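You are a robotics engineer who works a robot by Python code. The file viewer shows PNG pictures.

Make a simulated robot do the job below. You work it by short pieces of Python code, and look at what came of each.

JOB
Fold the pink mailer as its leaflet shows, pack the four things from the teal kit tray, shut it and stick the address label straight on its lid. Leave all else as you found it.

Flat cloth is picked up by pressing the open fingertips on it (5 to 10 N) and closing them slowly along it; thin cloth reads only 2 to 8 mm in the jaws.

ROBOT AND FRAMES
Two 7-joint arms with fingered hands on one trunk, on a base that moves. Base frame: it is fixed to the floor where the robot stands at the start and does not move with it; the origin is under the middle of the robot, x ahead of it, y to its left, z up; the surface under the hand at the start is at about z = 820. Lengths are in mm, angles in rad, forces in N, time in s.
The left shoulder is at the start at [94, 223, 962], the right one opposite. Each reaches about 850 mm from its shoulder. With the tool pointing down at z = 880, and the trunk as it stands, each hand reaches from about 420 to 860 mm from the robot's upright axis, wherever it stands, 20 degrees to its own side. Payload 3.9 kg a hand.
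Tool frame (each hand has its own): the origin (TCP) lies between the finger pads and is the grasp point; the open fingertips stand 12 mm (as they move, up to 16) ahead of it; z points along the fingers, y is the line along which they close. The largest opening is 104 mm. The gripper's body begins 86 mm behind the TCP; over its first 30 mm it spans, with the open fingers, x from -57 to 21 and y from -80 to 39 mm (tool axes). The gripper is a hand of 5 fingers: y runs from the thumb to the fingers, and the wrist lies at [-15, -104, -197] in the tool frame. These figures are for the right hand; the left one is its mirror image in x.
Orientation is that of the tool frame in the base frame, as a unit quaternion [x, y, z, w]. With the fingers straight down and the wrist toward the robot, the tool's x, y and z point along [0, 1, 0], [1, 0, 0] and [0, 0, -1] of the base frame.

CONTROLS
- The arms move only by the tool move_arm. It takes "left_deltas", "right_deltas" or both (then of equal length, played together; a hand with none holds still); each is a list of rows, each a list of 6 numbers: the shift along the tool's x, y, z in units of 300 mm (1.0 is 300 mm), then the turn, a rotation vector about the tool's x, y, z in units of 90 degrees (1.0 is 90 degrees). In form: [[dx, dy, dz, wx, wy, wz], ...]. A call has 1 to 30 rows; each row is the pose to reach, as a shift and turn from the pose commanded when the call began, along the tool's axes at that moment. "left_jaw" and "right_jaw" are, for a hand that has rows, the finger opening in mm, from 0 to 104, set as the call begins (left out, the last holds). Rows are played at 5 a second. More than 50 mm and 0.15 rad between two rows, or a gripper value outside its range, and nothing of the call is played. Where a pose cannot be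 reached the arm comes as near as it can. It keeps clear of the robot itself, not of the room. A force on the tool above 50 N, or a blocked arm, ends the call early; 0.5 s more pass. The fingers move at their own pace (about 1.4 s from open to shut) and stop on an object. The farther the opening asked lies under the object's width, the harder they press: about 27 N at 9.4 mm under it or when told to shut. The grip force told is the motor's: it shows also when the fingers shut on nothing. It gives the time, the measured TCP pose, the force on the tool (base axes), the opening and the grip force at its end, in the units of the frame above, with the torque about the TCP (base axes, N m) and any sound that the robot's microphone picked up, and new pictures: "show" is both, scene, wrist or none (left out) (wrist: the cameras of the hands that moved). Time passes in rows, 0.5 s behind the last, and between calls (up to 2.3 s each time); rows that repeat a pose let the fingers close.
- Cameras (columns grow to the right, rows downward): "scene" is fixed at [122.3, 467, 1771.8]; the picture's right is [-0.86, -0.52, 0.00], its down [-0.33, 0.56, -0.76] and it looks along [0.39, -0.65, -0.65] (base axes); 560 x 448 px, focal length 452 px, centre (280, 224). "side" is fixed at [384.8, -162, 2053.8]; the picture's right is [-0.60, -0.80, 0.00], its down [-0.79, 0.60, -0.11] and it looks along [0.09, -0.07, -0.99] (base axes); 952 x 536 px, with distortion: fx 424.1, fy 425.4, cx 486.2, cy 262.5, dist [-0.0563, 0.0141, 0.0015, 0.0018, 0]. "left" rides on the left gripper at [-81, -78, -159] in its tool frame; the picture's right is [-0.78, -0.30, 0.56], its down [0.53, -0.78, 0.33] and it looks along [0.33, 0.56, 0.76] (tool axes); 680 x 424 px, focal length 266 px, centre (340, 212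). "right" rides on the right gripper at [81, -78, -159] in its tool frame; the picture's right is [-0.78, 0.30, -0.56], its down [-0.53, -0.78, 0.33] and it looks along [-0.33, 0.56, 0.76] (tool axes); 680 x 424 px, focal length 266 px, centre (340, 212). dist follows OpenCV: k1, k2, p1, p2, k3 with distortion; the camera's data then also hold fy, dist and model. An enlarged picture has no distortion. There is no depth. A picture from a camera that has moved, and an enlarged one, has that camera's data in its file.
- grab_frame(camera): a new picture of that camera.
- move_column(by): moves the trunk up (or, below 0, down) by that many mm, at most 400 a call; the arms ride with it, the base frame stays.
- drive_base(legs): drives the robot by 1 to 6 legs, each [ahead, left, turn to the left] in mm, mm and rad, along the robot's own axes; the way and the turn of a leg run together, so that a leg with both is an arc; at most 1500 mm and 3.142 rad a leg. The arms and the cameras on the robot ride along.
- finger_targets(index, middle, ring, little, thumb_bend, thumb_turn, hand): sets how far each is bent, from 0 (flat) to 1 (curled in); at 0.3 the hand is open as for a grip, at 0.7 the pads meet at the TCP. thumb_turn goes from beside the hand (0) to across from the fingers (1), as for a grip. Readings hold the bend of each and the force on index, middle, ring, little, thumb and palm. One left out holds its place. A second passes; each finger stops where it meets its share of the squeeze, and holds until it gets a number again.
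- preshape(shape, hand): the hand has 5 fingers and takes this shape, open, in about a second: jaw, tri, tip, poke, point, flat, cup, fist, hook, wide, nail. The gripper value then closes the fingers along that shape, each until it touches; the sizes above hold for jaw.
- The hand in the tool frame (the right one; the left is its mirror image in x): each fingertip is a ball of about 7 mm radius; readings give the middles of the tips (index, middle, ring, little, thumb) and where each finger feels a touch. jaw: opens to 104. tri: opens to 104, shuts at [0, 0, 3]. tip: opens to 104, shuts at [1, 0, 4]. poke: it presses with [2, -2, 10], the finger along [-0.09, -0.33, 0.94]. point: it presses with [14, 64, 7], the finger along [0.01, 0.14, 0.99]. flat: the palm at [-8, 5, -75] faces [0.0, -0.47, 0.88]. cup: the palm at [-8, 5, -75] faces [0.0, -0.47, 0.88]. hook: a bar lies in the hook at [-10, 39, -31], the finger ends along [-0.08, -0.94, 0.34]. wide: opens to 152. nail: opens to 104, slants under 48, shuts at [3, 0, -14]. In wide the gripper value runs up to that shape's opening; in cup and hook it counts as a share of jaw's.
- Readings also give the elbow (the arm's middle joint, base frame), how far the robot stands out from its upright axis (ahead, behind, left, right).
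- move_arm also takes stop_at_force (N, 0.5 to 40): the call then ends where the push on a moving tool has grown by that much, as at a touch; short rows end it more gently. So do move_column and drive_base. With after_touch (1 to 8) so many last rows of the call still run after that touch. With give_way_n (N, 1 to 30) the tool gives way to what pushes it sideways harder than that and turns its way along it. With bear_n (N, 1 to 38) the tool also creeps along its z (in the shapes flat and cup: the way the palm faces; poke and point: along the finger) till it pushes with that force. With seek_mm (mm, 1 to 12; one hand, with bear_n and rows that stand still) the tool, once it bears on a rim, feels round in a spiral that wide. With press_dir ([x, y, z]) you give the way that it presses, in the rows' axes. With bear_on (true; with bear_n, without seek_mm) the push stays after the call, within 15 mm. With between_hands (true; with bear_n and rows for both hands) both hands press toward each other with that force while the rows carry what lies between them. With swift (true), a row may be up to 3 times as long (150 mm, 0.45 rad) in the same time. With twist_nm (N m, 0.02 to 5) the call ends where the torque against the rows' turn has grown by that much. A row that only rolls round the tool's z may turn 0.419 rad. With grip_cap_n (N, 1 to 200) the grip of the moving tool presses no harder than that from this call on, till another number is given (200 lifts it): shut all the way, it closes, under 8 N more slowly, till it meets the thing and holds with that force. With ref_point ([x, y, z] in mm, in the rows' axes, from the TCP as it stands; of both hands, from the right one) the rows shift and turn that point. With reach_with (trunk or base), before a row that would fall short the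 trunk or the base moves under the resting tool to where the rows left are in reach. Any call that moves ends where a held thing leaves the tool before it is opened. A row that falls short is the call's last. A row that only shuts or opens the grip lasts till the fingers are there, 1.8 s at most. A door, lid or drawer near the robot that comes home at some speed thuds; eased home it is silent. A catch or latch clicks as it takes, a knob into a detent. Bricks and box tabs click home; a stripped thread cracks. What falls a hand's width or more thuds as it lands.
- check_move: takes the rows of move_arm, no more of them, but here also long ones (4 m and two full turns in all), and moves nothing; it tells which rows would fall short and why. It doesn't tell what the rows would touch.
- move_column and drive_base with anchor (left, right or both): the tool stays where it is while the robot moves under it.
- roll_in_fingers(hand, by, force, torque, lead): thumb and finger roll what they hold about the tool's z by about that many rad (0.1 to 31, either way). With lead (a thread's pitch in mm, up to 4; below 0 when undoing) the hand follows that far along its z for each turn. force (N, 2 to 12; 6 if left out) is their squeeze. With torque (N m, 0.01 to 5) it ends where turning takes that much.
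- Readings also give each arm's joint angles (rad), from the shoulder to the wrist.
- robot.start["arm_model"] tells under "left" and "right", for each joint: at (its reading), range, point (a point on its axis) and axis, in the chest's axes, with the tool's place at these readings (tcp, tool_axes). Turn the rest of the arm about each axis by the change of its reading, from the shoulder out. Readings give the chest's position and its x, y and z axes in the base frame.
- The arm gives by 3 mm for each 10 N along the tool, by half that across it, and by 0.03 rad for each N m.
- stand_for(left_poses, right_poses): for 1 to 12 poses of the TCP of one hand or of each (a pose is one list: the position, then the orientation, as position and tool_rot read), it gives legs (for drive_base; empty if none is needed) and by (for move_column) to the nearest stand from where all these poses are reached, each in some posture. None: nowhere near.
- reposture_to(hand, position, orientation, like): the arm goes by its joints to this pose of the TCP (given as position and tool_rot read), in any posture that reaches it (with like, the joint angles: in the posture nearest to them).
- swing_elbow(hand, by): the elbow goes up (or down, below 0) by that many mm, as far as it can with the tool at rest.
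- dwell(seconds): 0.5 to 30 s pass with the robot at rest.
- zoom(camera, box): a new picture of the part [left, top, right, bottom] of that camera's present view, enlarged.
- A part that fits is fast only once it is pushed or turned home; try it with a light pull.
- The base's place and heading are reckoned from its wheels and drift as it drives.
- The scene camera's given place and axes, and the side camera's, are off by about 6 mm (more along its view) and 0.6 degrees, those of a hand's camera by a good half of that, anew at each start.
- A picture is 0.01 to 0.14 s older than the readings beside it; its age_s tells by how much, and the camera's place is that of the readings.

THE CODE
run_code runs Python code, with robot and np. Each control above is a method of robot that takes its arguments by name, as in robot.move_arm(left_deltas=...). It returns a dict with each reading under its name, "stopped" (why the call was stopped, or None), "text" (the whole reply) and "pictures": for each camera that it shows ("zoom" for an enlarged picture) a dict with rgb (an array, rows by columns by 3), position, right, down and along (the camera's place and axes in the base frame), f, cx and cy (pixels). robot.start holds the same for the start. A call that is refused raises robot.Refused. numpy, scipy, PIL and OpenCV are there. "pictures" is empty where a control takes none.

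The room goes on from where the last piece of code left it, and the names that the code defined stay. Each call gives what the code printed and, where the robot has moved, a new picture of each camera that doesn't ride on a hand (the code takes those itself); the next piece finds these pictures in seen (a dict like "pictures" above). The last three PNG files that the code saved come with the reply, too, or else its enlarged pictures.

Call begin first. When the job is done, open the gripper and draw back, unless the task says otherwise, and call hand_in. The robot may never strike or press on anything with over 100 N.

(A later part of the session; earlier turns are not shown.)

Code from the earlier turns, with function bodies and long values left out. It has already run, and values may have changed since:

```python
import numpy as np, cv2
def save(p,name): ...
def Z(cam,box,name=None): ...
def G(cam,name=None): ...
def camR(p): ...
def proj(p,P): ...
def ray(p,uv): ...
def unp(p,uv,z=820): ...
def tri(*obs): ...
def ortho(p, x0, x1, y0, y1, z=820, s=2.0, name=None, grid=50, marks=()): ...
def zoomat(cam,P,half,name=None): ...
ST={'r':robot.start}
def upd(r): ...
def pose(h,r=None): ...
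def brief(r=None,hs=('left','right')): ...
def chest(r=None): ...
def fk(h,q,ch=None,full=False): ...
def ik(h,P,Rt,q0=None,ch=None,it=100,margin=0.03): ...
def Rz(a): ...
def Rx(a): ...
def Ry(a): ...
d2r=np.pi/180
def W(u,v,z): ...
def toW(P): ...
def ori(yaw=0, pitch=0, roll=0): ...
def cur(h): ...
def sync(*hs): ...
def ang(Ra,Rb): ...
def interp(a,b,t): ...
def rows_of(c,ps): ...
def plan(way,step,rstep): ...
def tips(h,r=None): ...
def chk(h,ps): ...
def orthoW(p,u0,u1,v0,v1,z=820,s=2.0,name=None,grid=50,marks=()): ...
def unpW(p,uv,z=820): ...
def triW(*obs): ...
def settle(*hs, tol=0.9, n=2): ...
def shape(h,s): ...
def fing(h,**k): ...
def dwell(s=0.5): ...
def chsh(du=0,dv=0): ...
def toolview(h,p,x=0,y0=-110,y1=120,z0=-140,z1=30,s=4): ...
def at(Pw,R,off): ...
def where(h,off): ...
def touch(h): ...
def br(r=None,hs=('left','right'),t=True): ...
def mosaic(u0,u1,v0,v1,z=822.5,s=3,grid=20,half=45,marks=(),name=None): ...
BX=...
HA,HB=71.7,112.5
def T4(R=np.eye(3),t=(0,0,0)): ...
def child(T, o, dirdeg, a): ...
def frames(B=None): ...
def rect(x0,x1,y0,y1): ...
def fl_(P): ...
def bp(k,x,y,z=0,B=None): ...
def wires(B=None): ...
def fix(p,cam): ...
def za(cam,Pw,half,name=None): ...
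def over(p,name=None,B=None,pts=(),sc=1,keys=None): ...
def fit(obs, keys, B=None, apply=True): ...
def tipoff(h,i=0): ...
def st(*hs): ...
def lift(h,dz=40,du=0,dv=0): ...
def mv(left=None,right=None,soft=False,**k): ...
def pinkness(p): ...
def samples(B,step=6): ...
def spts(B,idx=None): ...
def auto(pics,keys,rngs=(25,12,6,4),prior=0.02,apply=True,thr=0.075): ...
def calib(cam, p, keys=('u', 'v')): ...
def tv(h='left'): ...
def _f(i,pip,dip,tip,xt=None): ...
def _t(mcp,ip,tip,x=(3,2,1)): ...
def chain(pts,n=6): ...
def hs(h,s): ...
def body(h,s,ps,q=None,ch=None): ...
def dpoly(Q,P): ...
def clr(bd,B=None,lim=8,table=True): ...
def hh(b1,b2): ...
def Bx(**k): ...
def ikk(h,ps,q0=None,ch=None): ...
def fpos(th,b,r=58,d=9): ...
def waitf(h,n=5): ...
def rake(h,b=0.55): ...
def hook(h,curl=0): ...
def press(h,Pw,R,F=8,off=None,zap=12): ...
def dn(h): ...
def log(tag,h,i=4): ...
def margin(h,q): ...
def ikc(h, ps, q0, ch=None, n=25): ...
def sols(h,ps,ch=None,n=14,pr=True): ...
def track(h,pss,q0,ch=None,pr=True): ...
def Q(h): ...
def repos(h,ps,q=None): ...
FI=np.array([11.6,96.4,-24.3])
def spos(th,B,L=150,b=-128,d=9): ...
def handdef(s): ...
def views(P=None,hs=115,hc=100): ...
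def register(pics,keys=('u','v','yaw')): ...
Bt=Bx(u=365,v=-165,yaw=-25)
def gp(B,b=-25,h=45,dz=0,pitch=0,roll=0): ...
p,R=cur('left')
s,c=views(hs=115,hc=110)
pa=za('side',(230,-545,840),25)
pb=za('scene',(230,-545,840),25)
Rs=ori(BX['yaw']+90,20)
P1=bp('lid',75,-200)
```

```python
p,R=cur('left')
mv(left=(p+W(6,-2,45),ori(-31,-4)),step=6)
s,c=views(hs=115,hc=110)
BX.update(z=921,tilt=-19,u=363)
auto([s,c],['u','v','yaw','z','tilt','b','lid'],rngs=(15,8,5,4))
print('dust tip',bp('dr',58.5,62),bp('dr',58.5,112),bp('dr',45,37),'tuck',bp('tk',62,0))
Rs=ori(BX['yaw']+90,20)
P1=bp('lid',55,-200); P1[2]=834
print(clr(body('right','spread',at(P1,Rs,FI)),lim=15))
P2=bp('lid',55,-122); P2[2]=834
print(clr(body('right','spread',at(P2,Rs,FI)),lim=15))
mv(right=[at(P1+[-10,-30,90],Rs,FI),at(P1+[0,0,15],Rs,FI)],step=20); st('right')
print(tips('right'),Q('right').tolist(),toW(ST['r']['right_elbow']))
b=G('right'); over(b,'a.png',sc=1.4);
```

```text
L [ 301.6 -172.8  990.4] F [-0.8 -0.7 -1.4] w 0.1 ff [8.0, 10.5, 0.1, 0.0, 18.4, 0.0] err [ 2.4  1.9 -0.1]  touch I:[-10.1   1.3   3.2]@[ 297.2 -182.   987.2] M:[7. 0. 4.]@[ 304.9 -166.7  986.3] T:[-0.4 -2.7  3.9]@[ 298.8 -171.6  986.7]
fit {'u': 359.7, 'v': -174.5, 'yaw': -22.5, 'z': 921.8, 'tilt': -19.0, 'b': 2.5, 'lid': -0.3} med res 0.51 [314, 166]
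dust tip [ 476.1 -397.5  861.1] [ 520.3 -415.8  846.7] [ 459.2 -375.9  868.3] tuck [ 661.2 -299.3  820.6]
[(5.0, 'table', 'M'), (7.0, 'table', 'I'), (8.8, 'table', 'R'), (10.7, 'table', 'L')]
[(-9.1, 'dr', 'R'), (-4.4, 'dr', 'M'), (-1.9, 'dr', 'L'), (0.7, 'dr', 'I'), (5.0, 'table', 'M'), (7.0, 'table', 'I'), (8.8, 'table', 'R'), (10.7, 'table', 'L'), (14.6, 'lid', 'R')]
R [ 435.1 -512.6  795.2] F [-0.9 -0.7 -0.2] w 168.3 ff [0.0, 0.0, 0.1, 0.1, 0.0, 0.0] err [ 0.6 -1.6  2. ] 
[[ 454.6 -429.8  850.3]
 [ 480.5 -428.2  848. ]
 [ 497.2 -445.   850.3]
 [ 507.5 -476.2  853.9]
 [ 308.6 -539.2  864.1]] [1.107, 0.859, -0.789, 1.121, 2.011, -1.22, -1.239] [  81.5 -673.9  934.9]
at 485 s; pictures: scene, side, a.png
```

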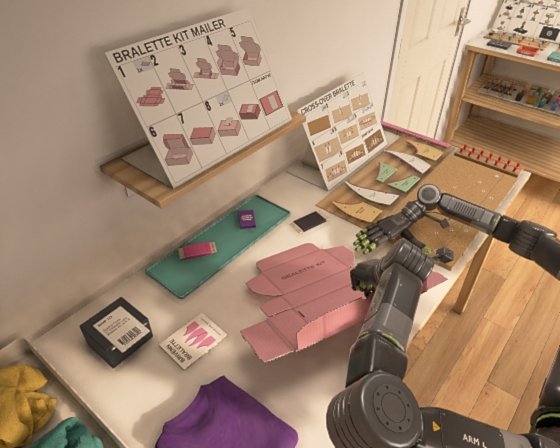

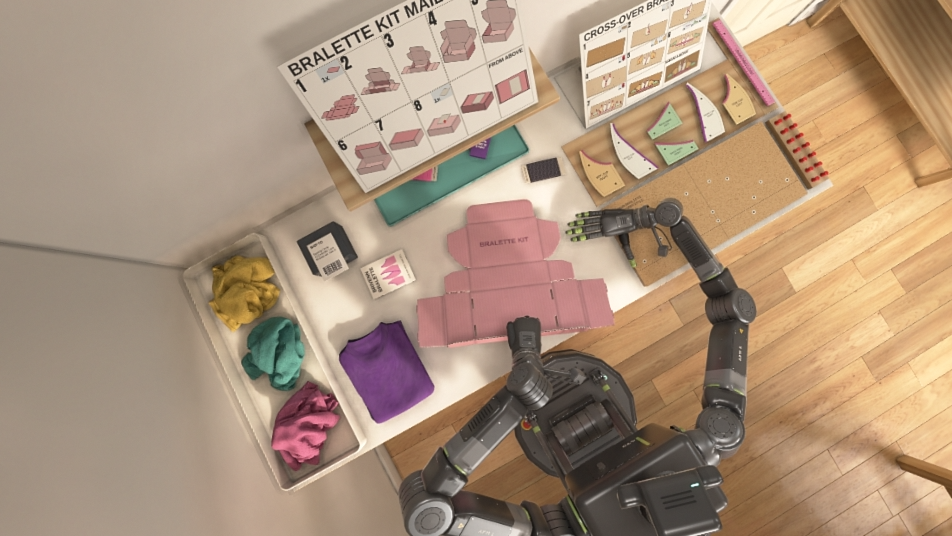

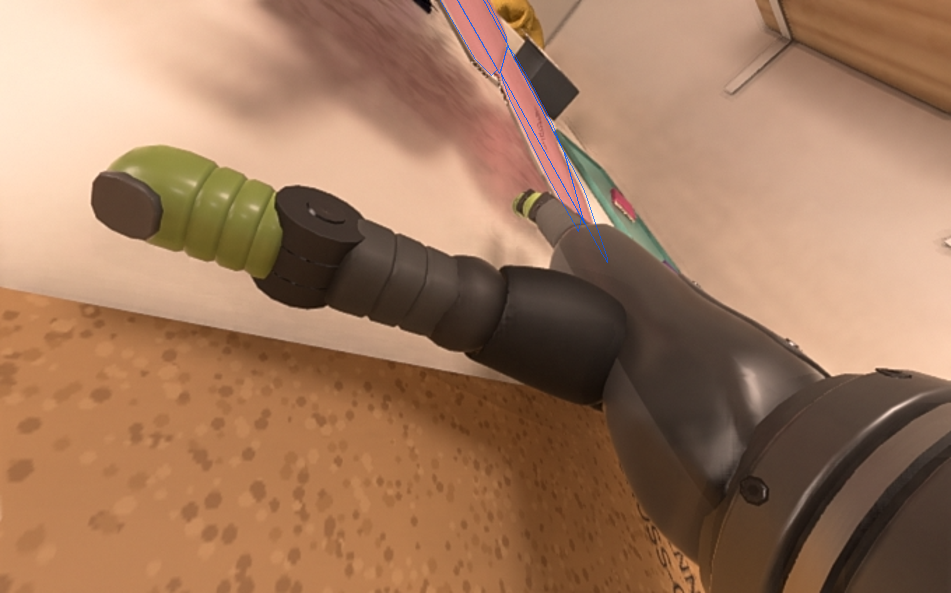

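```python
def lp(x,b,z): P=bp('lid',x,b); P[2]=z; return P
mv(right=[at(lp(48,-178,836),Rs,FI),at(lp(48,-165,834),Rs,FI),at(lp(48,-135,834),Rs,FI),at(lp(48,-118,838),Rs,FI)],step=6,stop_at_force=6)
Pst=lp(48,-118,850)
mv(right=at(Pst,Rs,FI),step=5)
p,R=cur('left')
mv(left=[(W(284,-166,930),ori(-31,0)),(W(276,-163,880),ori(-30,0))],step=8)
mv(left=(W(276,-163,862),ori(-30,0)),step=3,stop_at_force=3)
s,c=views(hs=115,hc=110)
BX.update(z=821.5,tilt=0,u=348,v=-170,b=18,lid=0,f=91)
auto([s,c],['u','v','yaw','b','lid','tilt','z'],rngs=(20,12,8,5,4))
over(s,'a.png'); over(c,'b.png',sc=1.7); br()
```

```text
R [ 458.5 -431.8  780.9] F [-0.6 -0.1 -1. ] w 168.3 ff [0.0, 0.0, 0.2, 0.1, 0.1, 0.0] err [-1.1  0.8 -1.3] 
R [ 458.7 -432.5  793.5] F [-1.1 -0.1 -1. ] w 168.3 ff [0.0, 0.0, 0.4, 0.0, 0.0, 0.0] err [-0.9  0.2 -0.7]  touch R:[-33.5  71.3 -59.6]@[ 508.  -401.6  873.4]
L [ 278.2 -162.2  881.2] F [ 0.6 -0.2 -0.2] w 0.1 ff [10.0, 9.4, 0.0, 0.0, 19.2, 0.1] err [2.2 0.8 1.2]  touch I:[-10.    0.6   3.3]@[ 273.6 -171.1  877.9] M:[ 6.9 -2.   4.3]@[ 279.9 -155.2  876.9] T:[ 0.4 -3.3  2.2]@[ 275.5 -160.2  879. ]
L [ 278.  -161.6  866.3] F [0.6 0.4 1.2] w 0.1 ff [9.4, 10.6, 0.1, 0.0, 19.7, 0.0]   touch I:[-9.8  0.9  4.5]@[ 273.8 -170.5  861.8] M:[ 7.4 -2.2  4.1]@[ 279.8 -154.1  862.2] T:[ 0.5 -4.4  2.1]@[ 274.4 -158.9  864.2]
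  STOP: stopped in row 6 (left hand): the force on the tool changed by as much as was asked; the commanded pose now li
fit {'u': 349.7, 'v': -165.6, 'yaw': -20.6, 'b': 16.0, 'lid': -6.9, 'tilt': 2.5, 'z': 833.4} med res 0.64 [269, 156]
L [ 278.  -161.6  866.3] F [0.6 0.4 1.2] w 0.1 ff [9.4, 10.6, 0.1, 0.0, 19.7, 0.0]   touch I:[-9.8  0.9  4.5]@[ 273.8 -170.5  861.8] M:[ 7.4 -2.2  4.1]@[ 279.8 -154.1  862.2] T:[ 0.5 -4.4  2.1]@[ 274.4 -158.9  864.2]
R [ 459.3 -432.2  793.2] F [ 0.4  0.8 -0.6] w 168.3 ff [0.0, 0.6, 0.0, 0.0, 0.0, 0.0] err [-0.3  0.4 -1. ]  touch M:[ -8.3  76.2 -60. ]@[ 487.  -387.8  875.3]
  STOP: stopped in row 6 (left hand): the force on the tool changed by as much as was asked; the commanded pose now li
at 495 s; pictures: scene, side, a.png, b.png
```

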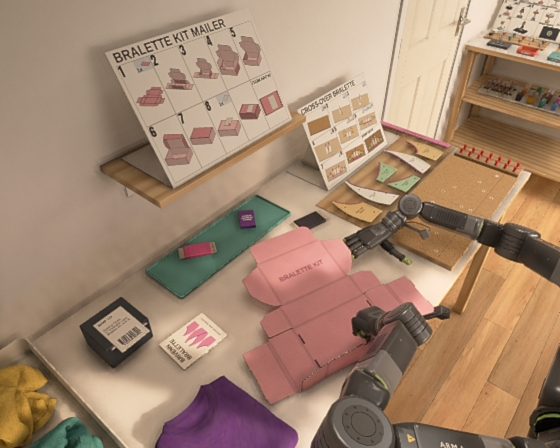

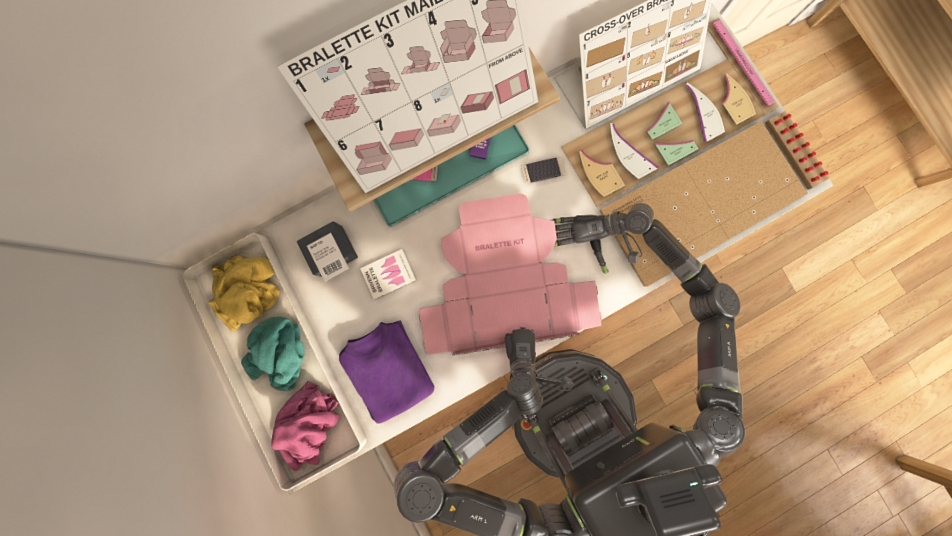

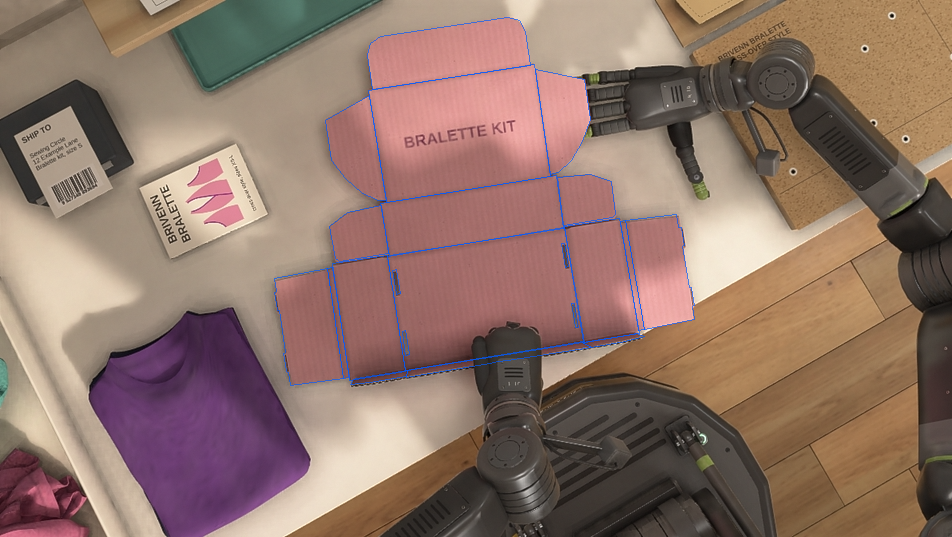

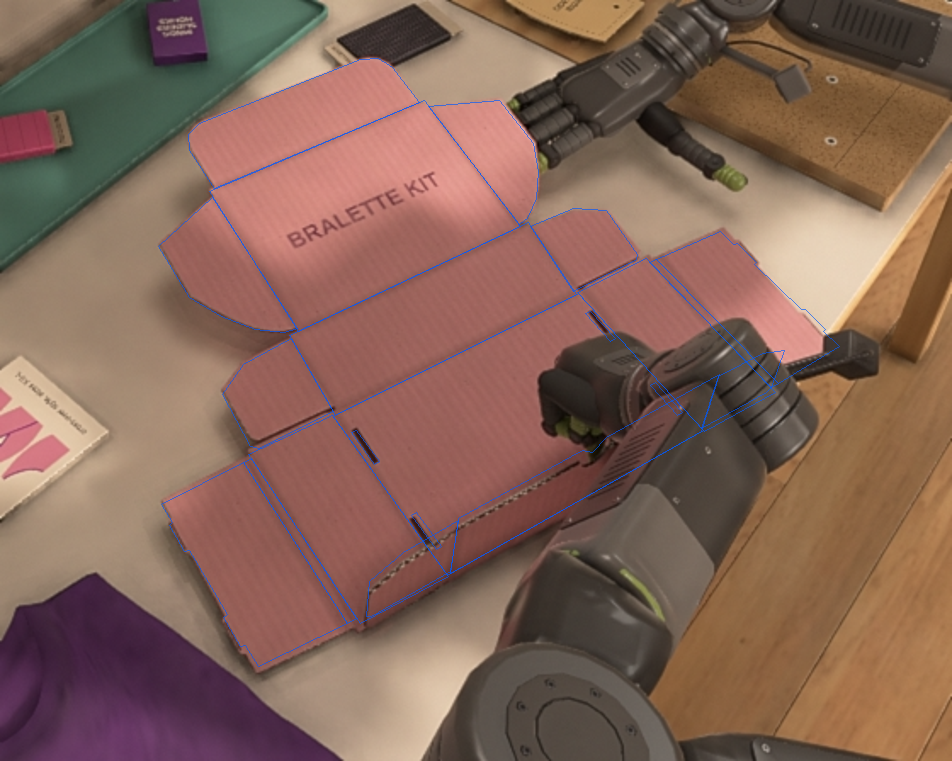

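```python
mv(left=(None,None),lj=30,hold=4,grip_cap_n=200)
shape('left','jaw'); waitf('left')
s,c=views(hs=115,hc=110)
auto([s,c],['u','v','yaw','b','lid','tilt','z'],rngs=(15,8,5,4))
Rl=ori(BX['yaw'],-4)
Bf=Bx(z=821.5,tilt=0)
P=bp('base',-28,-25,1,Bf)
JF=np.array([2.5,27,4.])
mv(left=at(P+[0,0,38],Rl,JF),lj=40,hold=4,step=10); st('left')
print(tips('left'),P)
mv(left=at(P-[0,0,0],Rl,JF),step=2,stop_at_force=5)
mv(left=(None,None),hold=8,bear_n=20,bear_on=True,press_dir=dn('left'))
br(hs=['right'])
s,c=views(hs=115,hc=110)
BX.update(z=821.5,tilt=0,b=22)
auto([s,c],['u','v','yaw','b','lid'],rngs=(15,8,5,4))
over(s,'a.png'); over(c,'b.png',sc=1.7);
```

```text
L [ 277.9 -161.5  866.1] F [-0.1 -0.1  0.5] w 32.4 ff [0.0, 0.1, 0.0, 0.0, 0.0, 0.1] err [-0.1  0.1 -0.2] 
fit {'u': 347.7, 'v': -165.4, 'yaw': -20.6, 'b': 6.2, 'lid': -2.1, 'tilt': 5.0, 'z': 838.4} med res 0.62 [265, 160]
L [ 287.4 -172.1  866.1] F [ 0. -0. -0.] w 39.8 ff [0.0, 0.0, 0.1, 0.0, 0.3, 0.0] err [ 0.6 -0.3 -0.3]  touch T:[ -0.5 -20.2   1.7]@[ 268.3 -165.5  865.8]
[[ 310.5 -186.9  860.1]
 [ 317.2 -171.6  860.4]
 [ 323.1 -156.7  865.3]
 [ 330.1 -142.6  877.4]
 [ 261.7 -162.7  865. ]] [ 312.7 -178.9  822.5]
L [ 286.5 -172.8  842.1] F [-0.2 -0.4  1.4] w 39.2 ff [2.2, 0.1, 0.0, 0.0, 0.1, 0.0]   touch I:[-9.4 27.4 12.6]@[ 308.1 -190.8  827.7]
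  STOP: stopped in row 16 (left hand): the force on the tool changed by as much as was asked; the commanded pose now l
L [ 289.2 -173.   835.8] F [-0.1  1.3 15.8] w 38.5 ff [16.8, 5.5, 0.0, 0.0, 0.1, 0.0]   touch I:[-10.   25.5  11.6]@[ 309.2 -191.1  823.3] M:[ 8.6 25.  13. ]@[ 315.1 -173.5  821.8]
R [ 458.9 -432.6  791.7] F [-0.1 -0.3 -2.1] w 168.1 ff [2.0, 0.1, 0.0, 0.0, 0.0, 0.0] err [-0.7  0.1 -2.5]  touch I:[ 12.3  81.2 -49.1]@[ 470.6 -372.3  865.1]
fit {'u': 350.3, 'v': -164.5, 'yaw': -20.5, 'b': 12.5, 'lid': 3.1} med res 0.63 [271, 186]
at 510 s; pictures: scene, side, a.png, b.png
```

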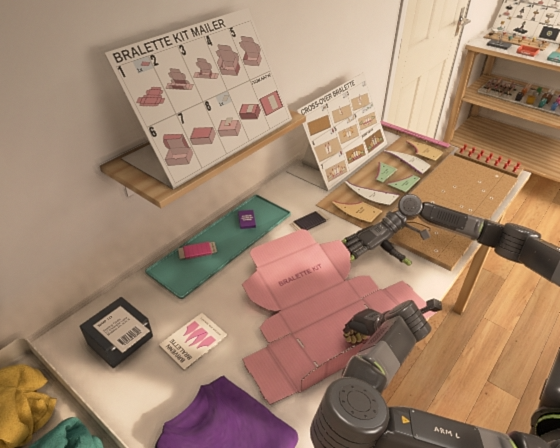

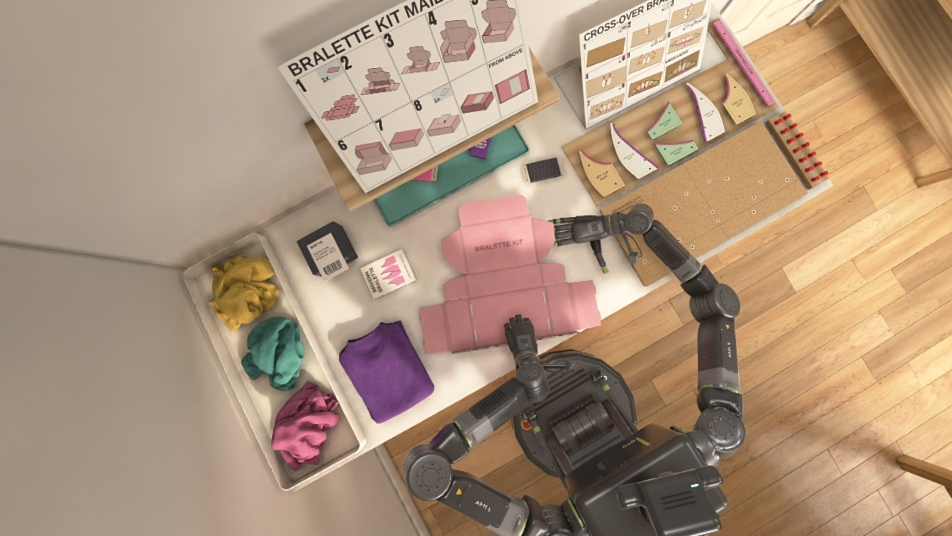

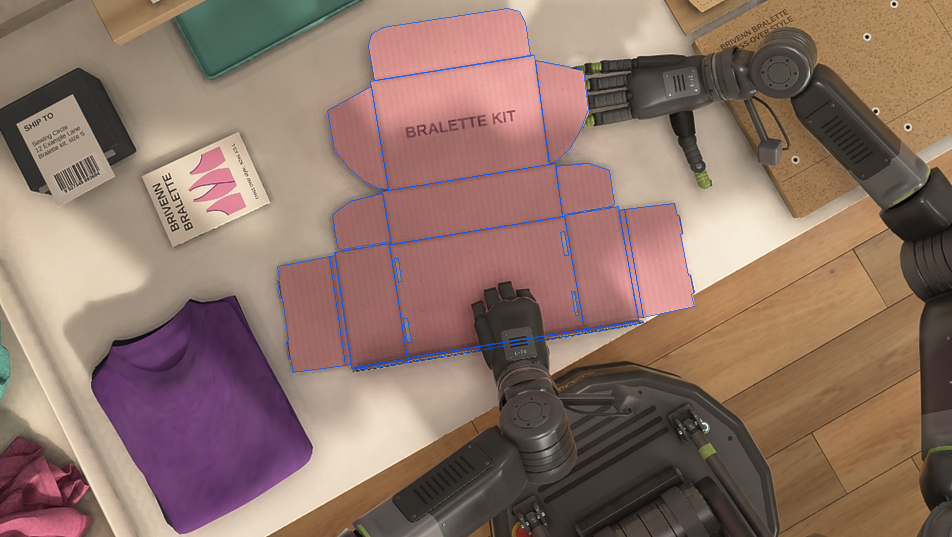

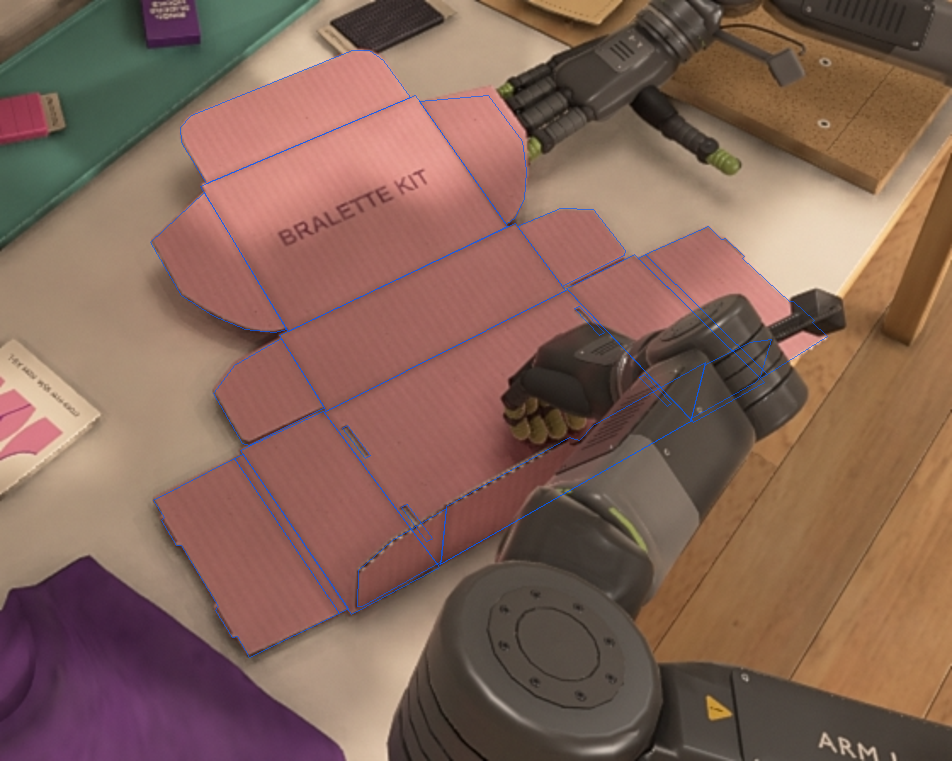

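```python
def inB(P,k='base',B=None): F=frames(B)[k]; return (np.asarray(P)-F[:3,3])@F[:3,:3]
print(inB(tips('right')[0]))
def spos(psi,L=125,b=-110): return bp('base',HA+L*np.cos(psi*d2r),b,L*np.sin(psi*d2r))
Rs=ori(BX['yaw']+90,20)
for ps in ((22,32,42),(52,62,72),(82,92,100)):
    mv(right=[at(spos(x),Rs,FI) for x in ps],step=10,hold=1,quiet=True); log(ps[-1],'right',0)
    s=za('side',(BX['u']+30,BX['v'],840),115); BX.update(b=ps[-1]-4,lid=12); auto([s],['u','v','yaw'],rngs=(8,4))
s,c=views(hs=115,hc=120)
auto([s,c],['u','v','yaw','b','lid','dr'],rngs=(20,12,8,5,4))
over(s,'a.png'); over(c,'b.png',sc=1.7);
```

```text
[ 186.4 -131.1   23.3]
42 [ 466.5 -325.9  895.8] F [ 0.5 -2.  -3.2] [3.1, 0.1, 0.1, 0.0, 0.0, 0.0] | other [ 0.9  2.9 19.2] [('I', [16.4, 86.5, -38.2])]
fit {'u': 353.0, 'v': -164.1, 'yaw': -19.1} med res 0.89 [226]
72 [ 422.6 -303.8  934.7] F [ 1.7 -2.2 -0.5] [2.0, 0.1, 0.0, 0.0, 0.0, 0.1] | other [ 0.8  2.6 21.1] [('I', [16.9, 96.4, -24.3])]
fit {'u': 353.1, 'v': -164.5, 'yaw': -19.1} med res 0.74 [207]
100 [ 367.  -284.7  942.2] F [ 0.2 -1.7 -1.1] [1.6, 0.0, 0.0, 0.0, 0.1, 0.1] | other [ 1.2  1.1 19.7] [('I', [14.9, 96.2, -22.0])]
fit {'u': 352.7, 'v': -164.6, 'yaw': -19.2} med res 0.49 [218]
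fit {'u': 352.7, 'v': -163.9, 'yaw': -19.2, 'b': 101.7, 'lid': 4.5, 'dr': 13.2} med res 0.65 [219, 173]
at 516 s; pictures: scene, side, a.png, b.png
```

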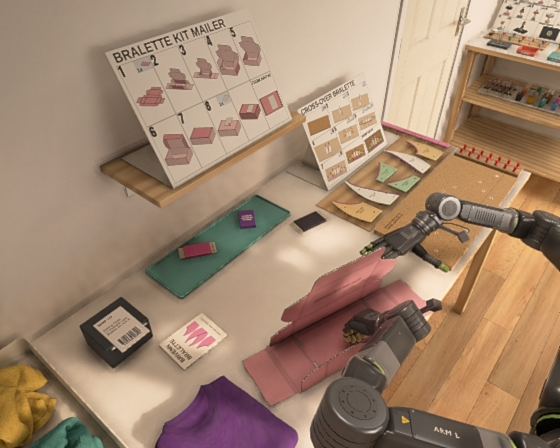

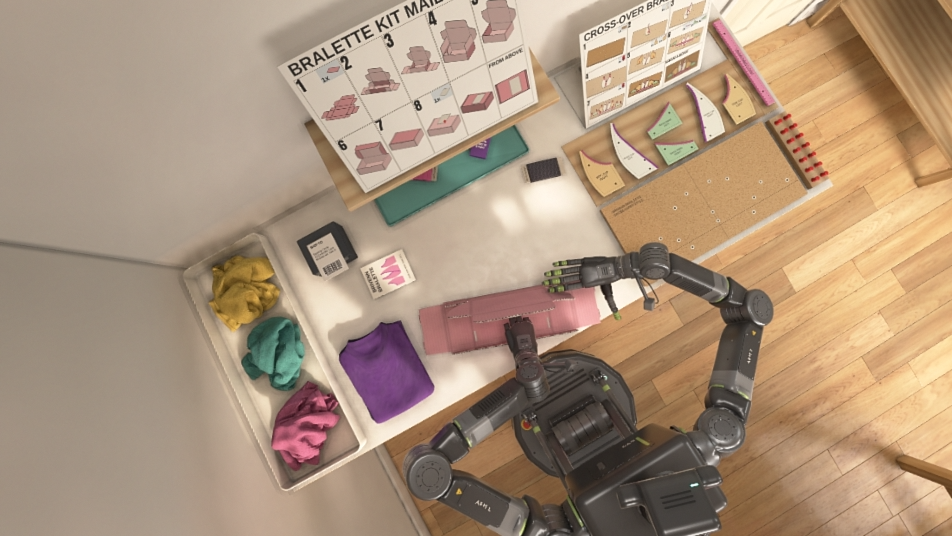

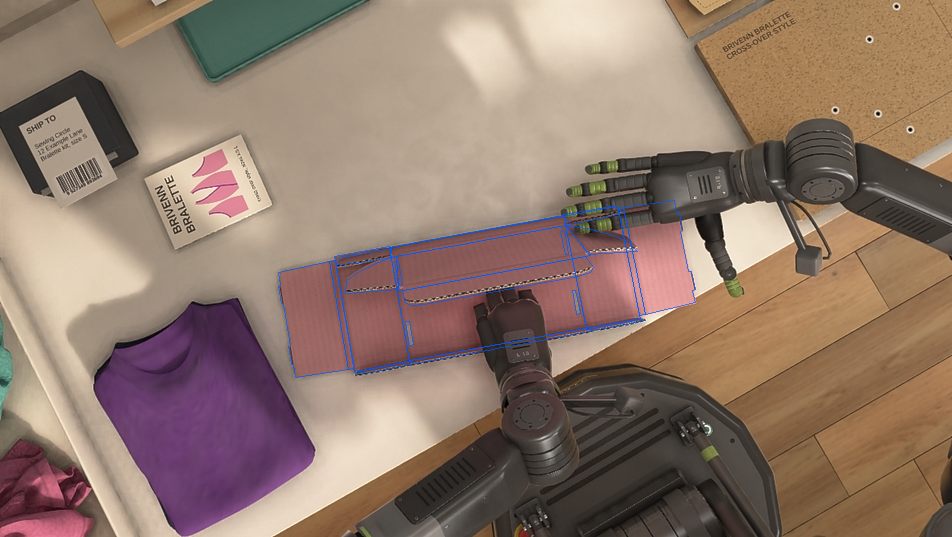

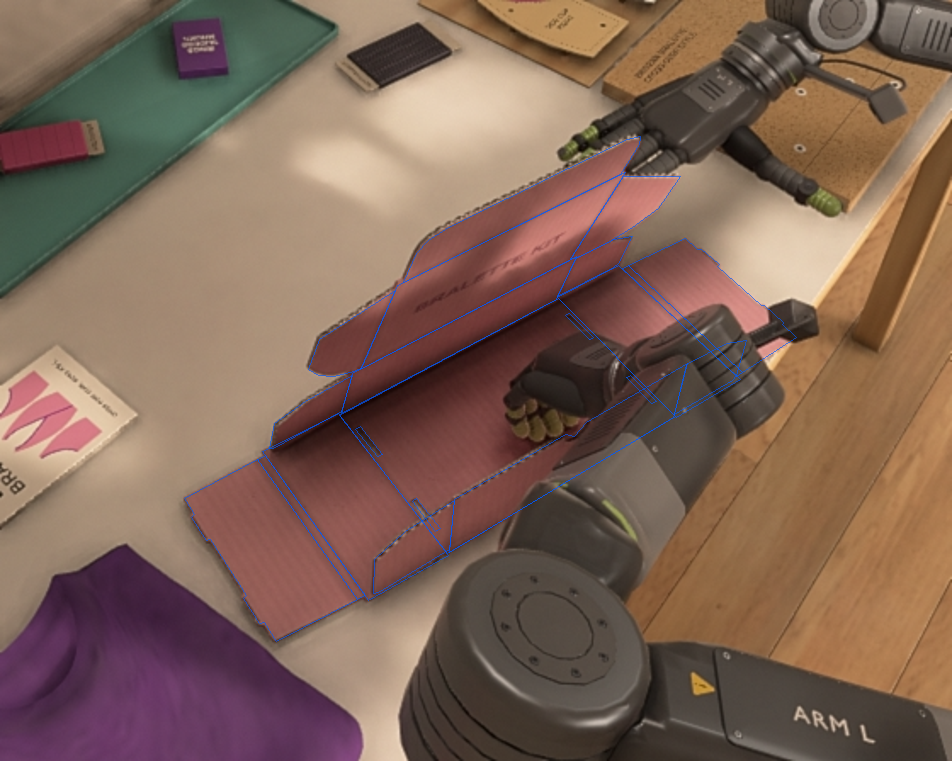

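```python
bL=body('left','jaw40',pose('left'))
print(clr(bL,Bx(b=124,lid=5),table=False,lim=15))
Rs=ori(BX['yaw']+90,20)
mv(right=[at(spos(x),Rs,FI) for x in (108,115,122)],step=8,hold=1,quiet=True); log(122,'right',0)
s,c=views(hs=115,hc=120); BX['b']=123
auto([s,c],['u','v','yaw','b','lid','dr'],rngs=(12,8,5,4))
over(c,'a.png',sc=1.7)
mv(right=[at(spos(x),Rs,FI) for x in (110,100,90,80,70)],step=12,quiet=True); log(70,'right',0)
s,c=views(hs=115,hc=120); BX.update(b=88,lid=1,dr=5)
auto([s,c],['u','v','yaw','b','lid','dr'],rngs=(15,8,5,4))
over(s,'b.png'); over(c,'c.png',sc=1.7);
```

```text
[(0.7, 'base', 'M'), (1.4, 'f', 'T'), (2.8, 'base', 'I'), (4.6, 'base', 'R'), (4.9, 'lid', 'L'), (5.5, 'tk', 'wrist'), (6.1, 'lid', 'palm'), (6.6, 'lid', 'R'), (7.4, 'base', 'T'), (7.9, 'lid', 'M'), (8.3, 'lid', 'I'), (12.6, 'base', 'L')]
122 [ 323.  -269.5  927.9] F [ 1.8 -1.3  0.8] [1.8, 0.1, 0.0, 0.0, 0.0, 0.1] | other [ 1.7  1.7 20.1] [('I', [14.1, 96.7, -22.2])]
fit {'u': 352.5, 'v': -163.7, 'yaw': -19.2, 'b': 120.6, 'lid': 6.7, 'dr': 29.1} med res 0.57 [224, 319]
70 [ 425.3 -305.   937.1] F [-0.2 -0.4 -0.2] [0.0, 0.1, 0.0, 0.0, 0.0, 0.0] | other [ 1.7  0.8 19.4] []
fit {'u': 352.7, 'v': -163.7, 'yaw': -19.2, 'b': 80.0, 'lid': 14.7, 'dr': -4.7} med res 0.90 [173, 147]
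at 522 s; pictures: scene, side, a.png, b.png, c.png
```

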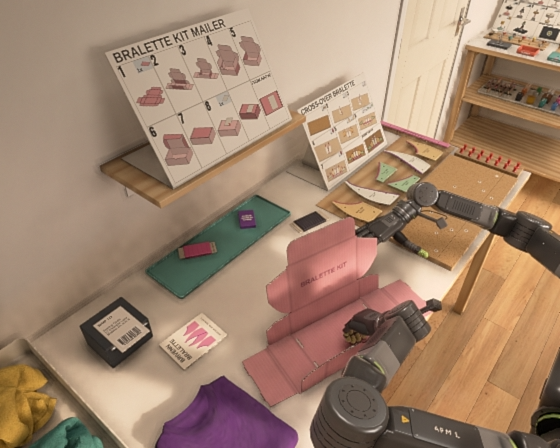

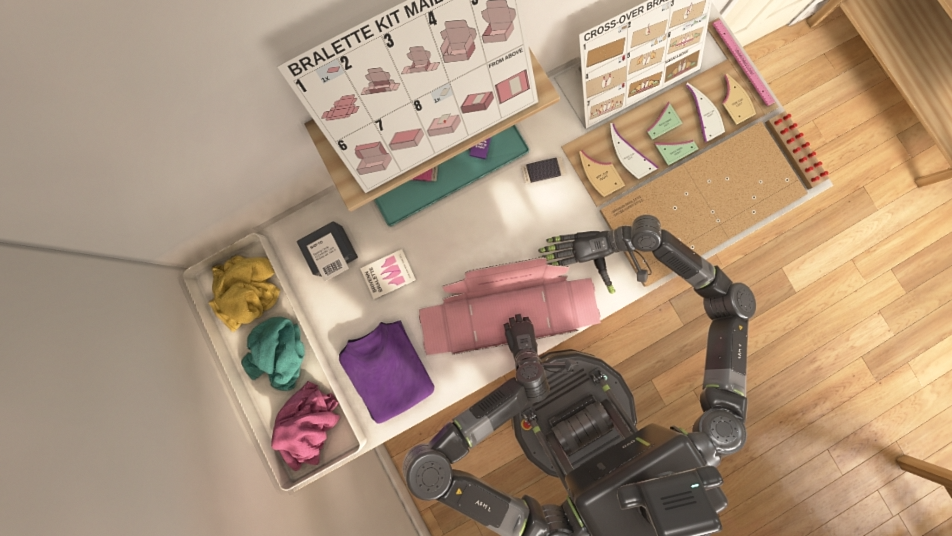

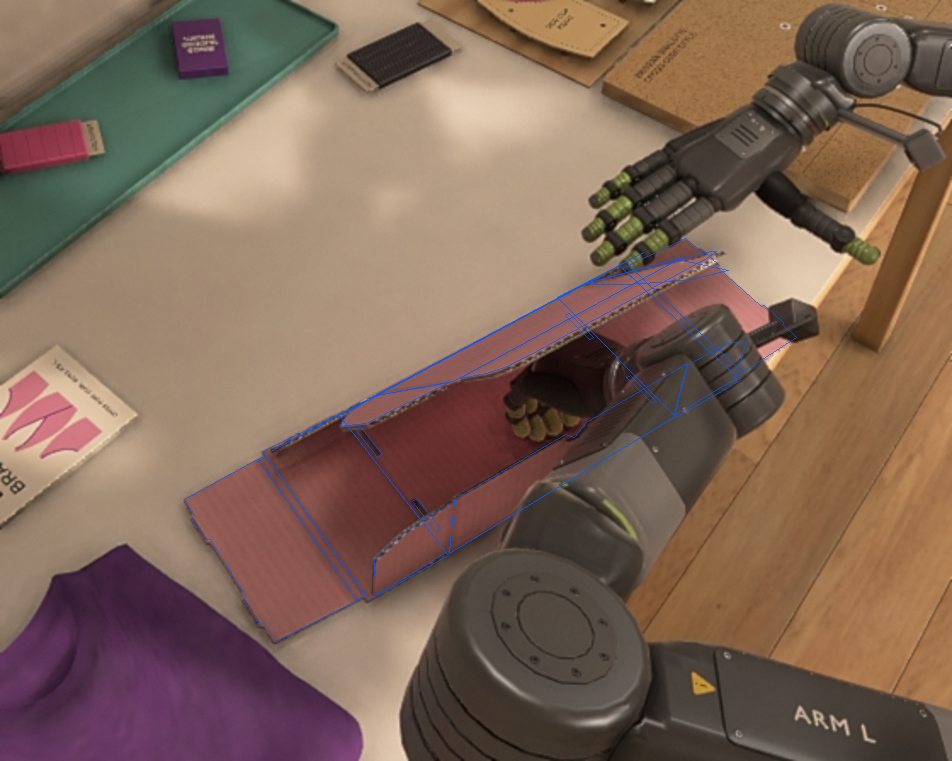

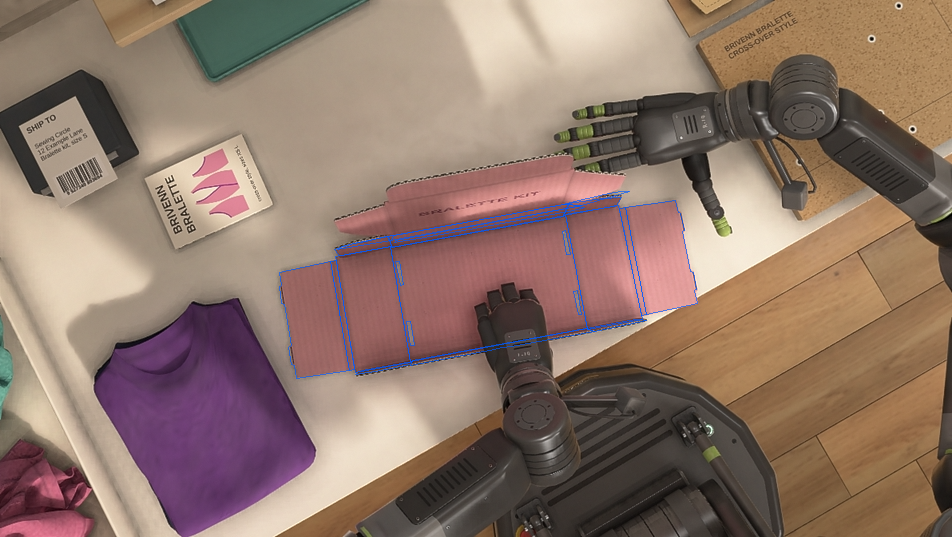

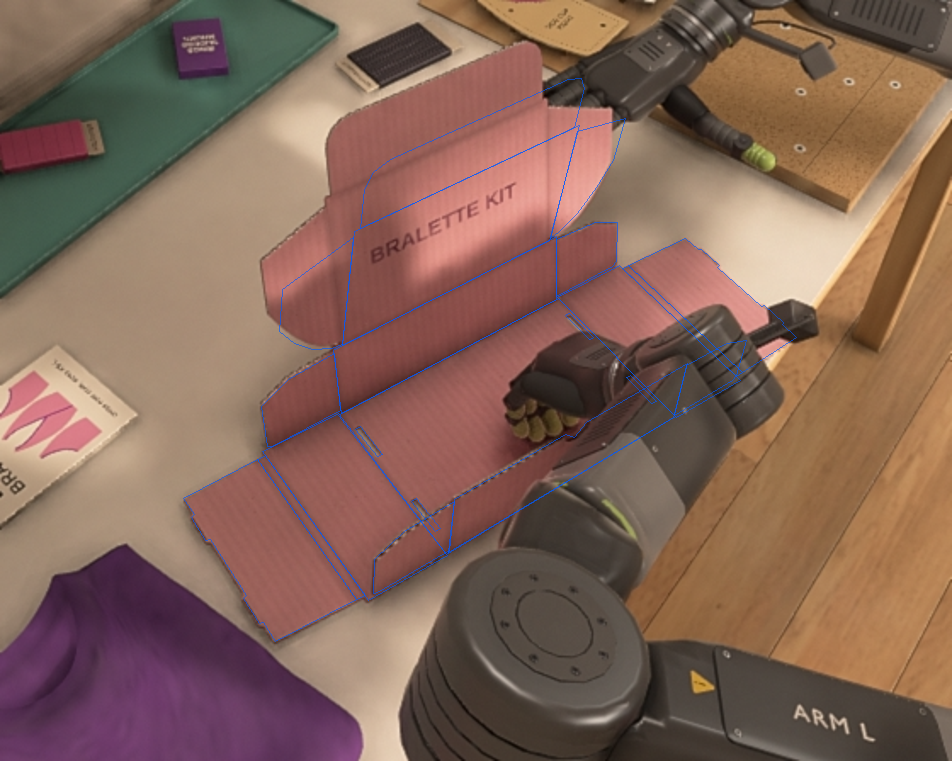

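```python
BX.update(b=80,lid=0,dr=10); auto([s,c],['u','v','yaw','b','lid','dr'],rngs=(15,8,5,4))
lift('left',22)
Rl=ori(BX['yaw'],-1)
JF=np.array([2.5,17,4.])
P=bp('base',-46,-25,1)
mv(left=at(P+[0,0,20],Rl,JF),lj=20,hold=4,step=10); st('left')
mv(left=at(P,Rl,JF),step=2,stop_at_force=3)
mv(left=(None,None),hold=8,bear_n=20,bear_on=True,press_dir=dn('left'))
print([inB(t) for t in tips('left')])
bL=body('left','jaw20',pose('left'))
print(clr(bL,Bx(b=133,lid=3),table=False,lim=15))
for x in (70,100,133): print(x,clr(body('right','spread',at(spos(x,95,-100),Rs,FI)),Bx(b=max(80,x+1),lid=3),lim=12),hh(bL,body('right','spread',at(spos(x,95,-100),Rs,FI))))
```

```text
fit {'u': 352.6, 'v': -164.0, 'yaw': -19.2, 'b': 79.8, 'lid': -0.8, 'dr': 8.9} med res 0.78 [236, 212]
L [ 284.2 -168.1  847. ] F [0.  0.2 0.2] w 18.9 ff [0.0, 0.1, 0.1, 0.2, 0.0, 0.0] err [0.1 1.1 0.2] 
L [ 282.4 -166.5  835.9] F [-0.2 -0.9  1.1] w 19.7 ff [0.6, 0.0, 0.0, 0.0, 0.0, 0.1]   touch I:[-9.3 18.2 11.6]@[ 296.3 -181.2  823.9]
  STOP: stopped in row 7 (left hand): the force on the tool changed by as much as was asked; the commanded pose now li
L [ 284.2 -166.7  835. ] F [ 0.6  2.6 17.7] w 19.6 ff [15.5, 6.1, 0.0, 0.1, 0.0, 0.1]   touch I:[-10.6  15.8  12. ]@[ 295.7 -181.9  823.1] M:[ 7.8 15.  12.3]@[ 301.  -164.3  822.7]
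[array([-49. , -30.9,   9.7]), array([-46.9, -14.4,   9.2]), array([-45.6,   2.1,  13.5]), array([-44.2,  16.8,  25.3]), array([-81.6, -24.8,   9.6])]
[(-9.8, 'tk', 'wrist'), (-5.9, 'lid', 'L'), (-4.5, 'lid', 'palm'), (-3.7, 'lid', 'R'), (-2.3, 'lid', 'I'), (-2.2, 'lid', 'M'), (-1.1, 'f', 'T'), (0.7, 'base', 'M'), (2.8, 'base', 'I'), (4.5, 'base', 'T'), (4.7, 'base', 'R'), (5.5, 'tk', 'palm'), (9.3, 'tk', 'cam'), (11.8, 'lid', 'wrist'), (12.7, 'base', 'L')]
70 [(9.4, 'dr', 'I'), (9.4, 'lid', 'I')] (136.3, 'I', 'I')
100 [(-5.1, 'lid', 'I'), (-4.5, 'dr', 'I')] (94.0, 'I', 'I')
133 [(-4.8, 'lid', 'I'), (-3.5, 'dr', 'I'), (9.1, 'lid', 'M'), (11.4, 'b', 'M')] (61.5, 'I', 'I')
at 530 s; pictures: scene, side
```

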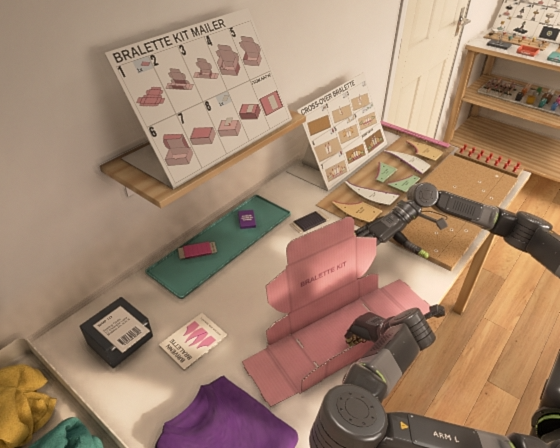

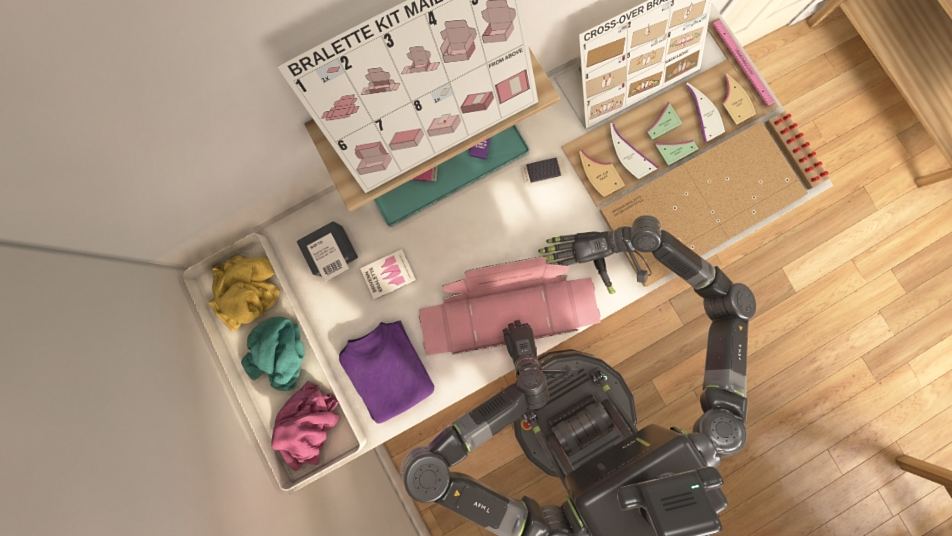

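```python
Rs=ori(BX['yaw']+90,20)
mv(right=at(spos(66,88,-98),Rs,FI),step=10); st('right')
mv(right=[at(spos(x,88,-98),Rs,FI) for x in (80,95,108,118)],step=8,quiet=True); log(118,'right',0)
mv(right=[at(spos(x,88,-98),Rs,FI) for x in (124,130)],step=4,hold=1,stop_at_force=7,quiet=True); log(130,'right',0)
s,c=views(hs=115,hc=120); BX.update(b=131,lid=0,dr=15)
mv(right=[at(spos(x,88,-98),Rs,FI) for x in (120,105,90,70)],step=12,quiet=True); log(70,'right',0)
auto([s,c],['u','v','yaw','b','lid'],rngs=(12,8,5,4))
s,c=views(hs=115,hc=120); BX.update(b=88,lid=-2,dr=10)
auto([s,c],['u','v','yaw','b','lid','dr'],rngs=(15,8,5,4))
over(s,'b.png'); over(c,'c.png',sc=1.7);
```

```text
R [ 407.  -371.7  844.6] F [-0.3 -0.2  0. ] w 168.1 ff [0.0, 0.0, 0.0, 0.0, 0.0, 0.0] err [ 1.4  1.7 -1.5] 
118 [ 350.4 -268.8  900.6] F [ 1.6 -0.2 -0.1] [2.1, 0.0, 0.0, 0.0, 0.0, 0.0] | other [ 0.5  1.  17.5] [('I', [14.0, 94.8, -21.8])]
130 [ 338.2 -263.2  890.8] F [ 2.7 -2.5  2.8] [3.5, 0.1, 0.1, 0.1, 0.0, 0.0] | other [ 0.5  3.3 19.1] [('I', [11.7, 96.2, -23.1])]
70 [ 417.1 -290.8  903.5] F [-0.4 -0.3  0.6] [0.0, 0.0, 0.0, 0.0, 0.0, 0.0] | other [ 0.8  2.8 18.5] []
fit {'u': 353.0, 'v': -163.9, 'yaw': -19.2, 'b': 120.7, 'lid': 18.4} med res 0.52 [200, 278]
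fit {'u': 353.4, 'v': -163.9, 'yaw': -19.1, 'b': 94.6, 'lid': -4.1, 'dr': 21.4} med res 0.69 [365, 140]
at 539 s; pictures: scene, side, b.png, c.png
```

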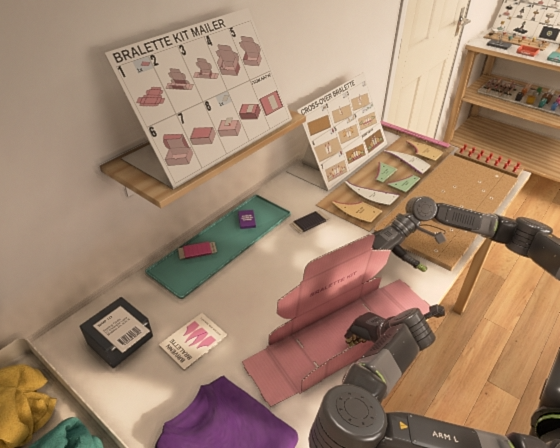

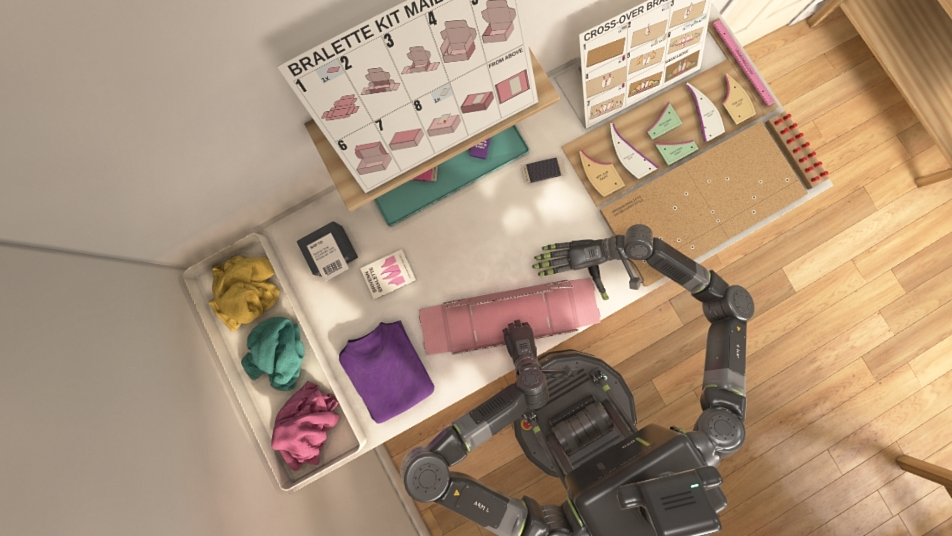

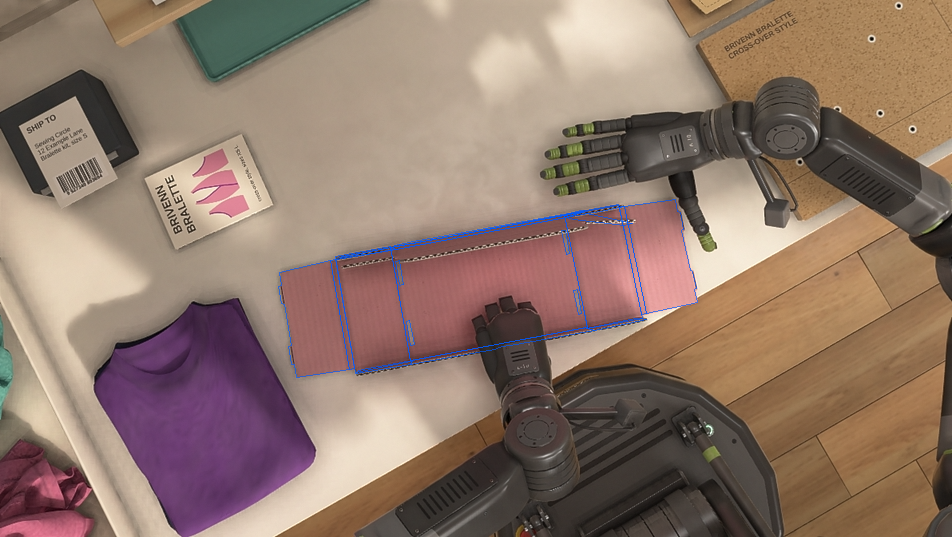

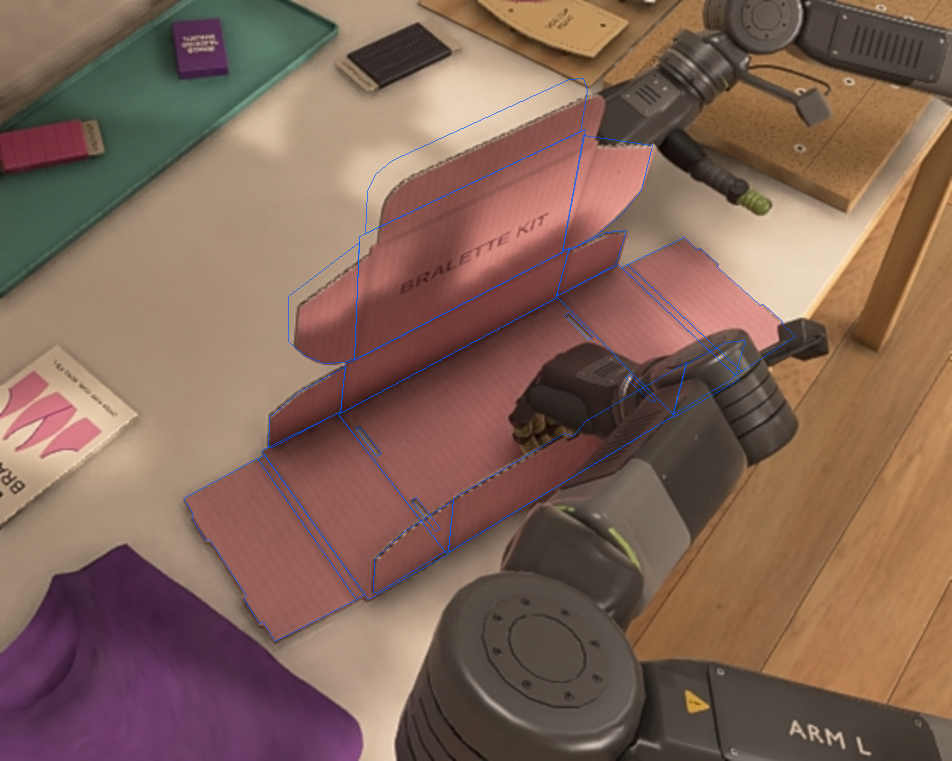

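```python
BX.update(lid=2)
auto([s,c],['b','lid','dr','dl','tk'],rngs=(10,6,4))
i1=over(za('side',bp('base',0,150,30),42)); i2=over(za('side',bp('base',0,-150,30),42))
save(np.vstack([i1,i2]),'a.png')
i1=over(za('scene',bp('base',0,150,50),50),sc=1.3); i2=over(za('scene',bp('base',60,-130,100),50),sc=1.3)
save(np.hstack([i1,i2]),'b.png')
```

```text
fit {'b': 95.9, 'lid': -0.1, 'dr': 11.9, 'dl': 0.7, 'tk': 1.7} med res 0.65 [256, 204]
at 539 s; pictures: a.png, b.png
```

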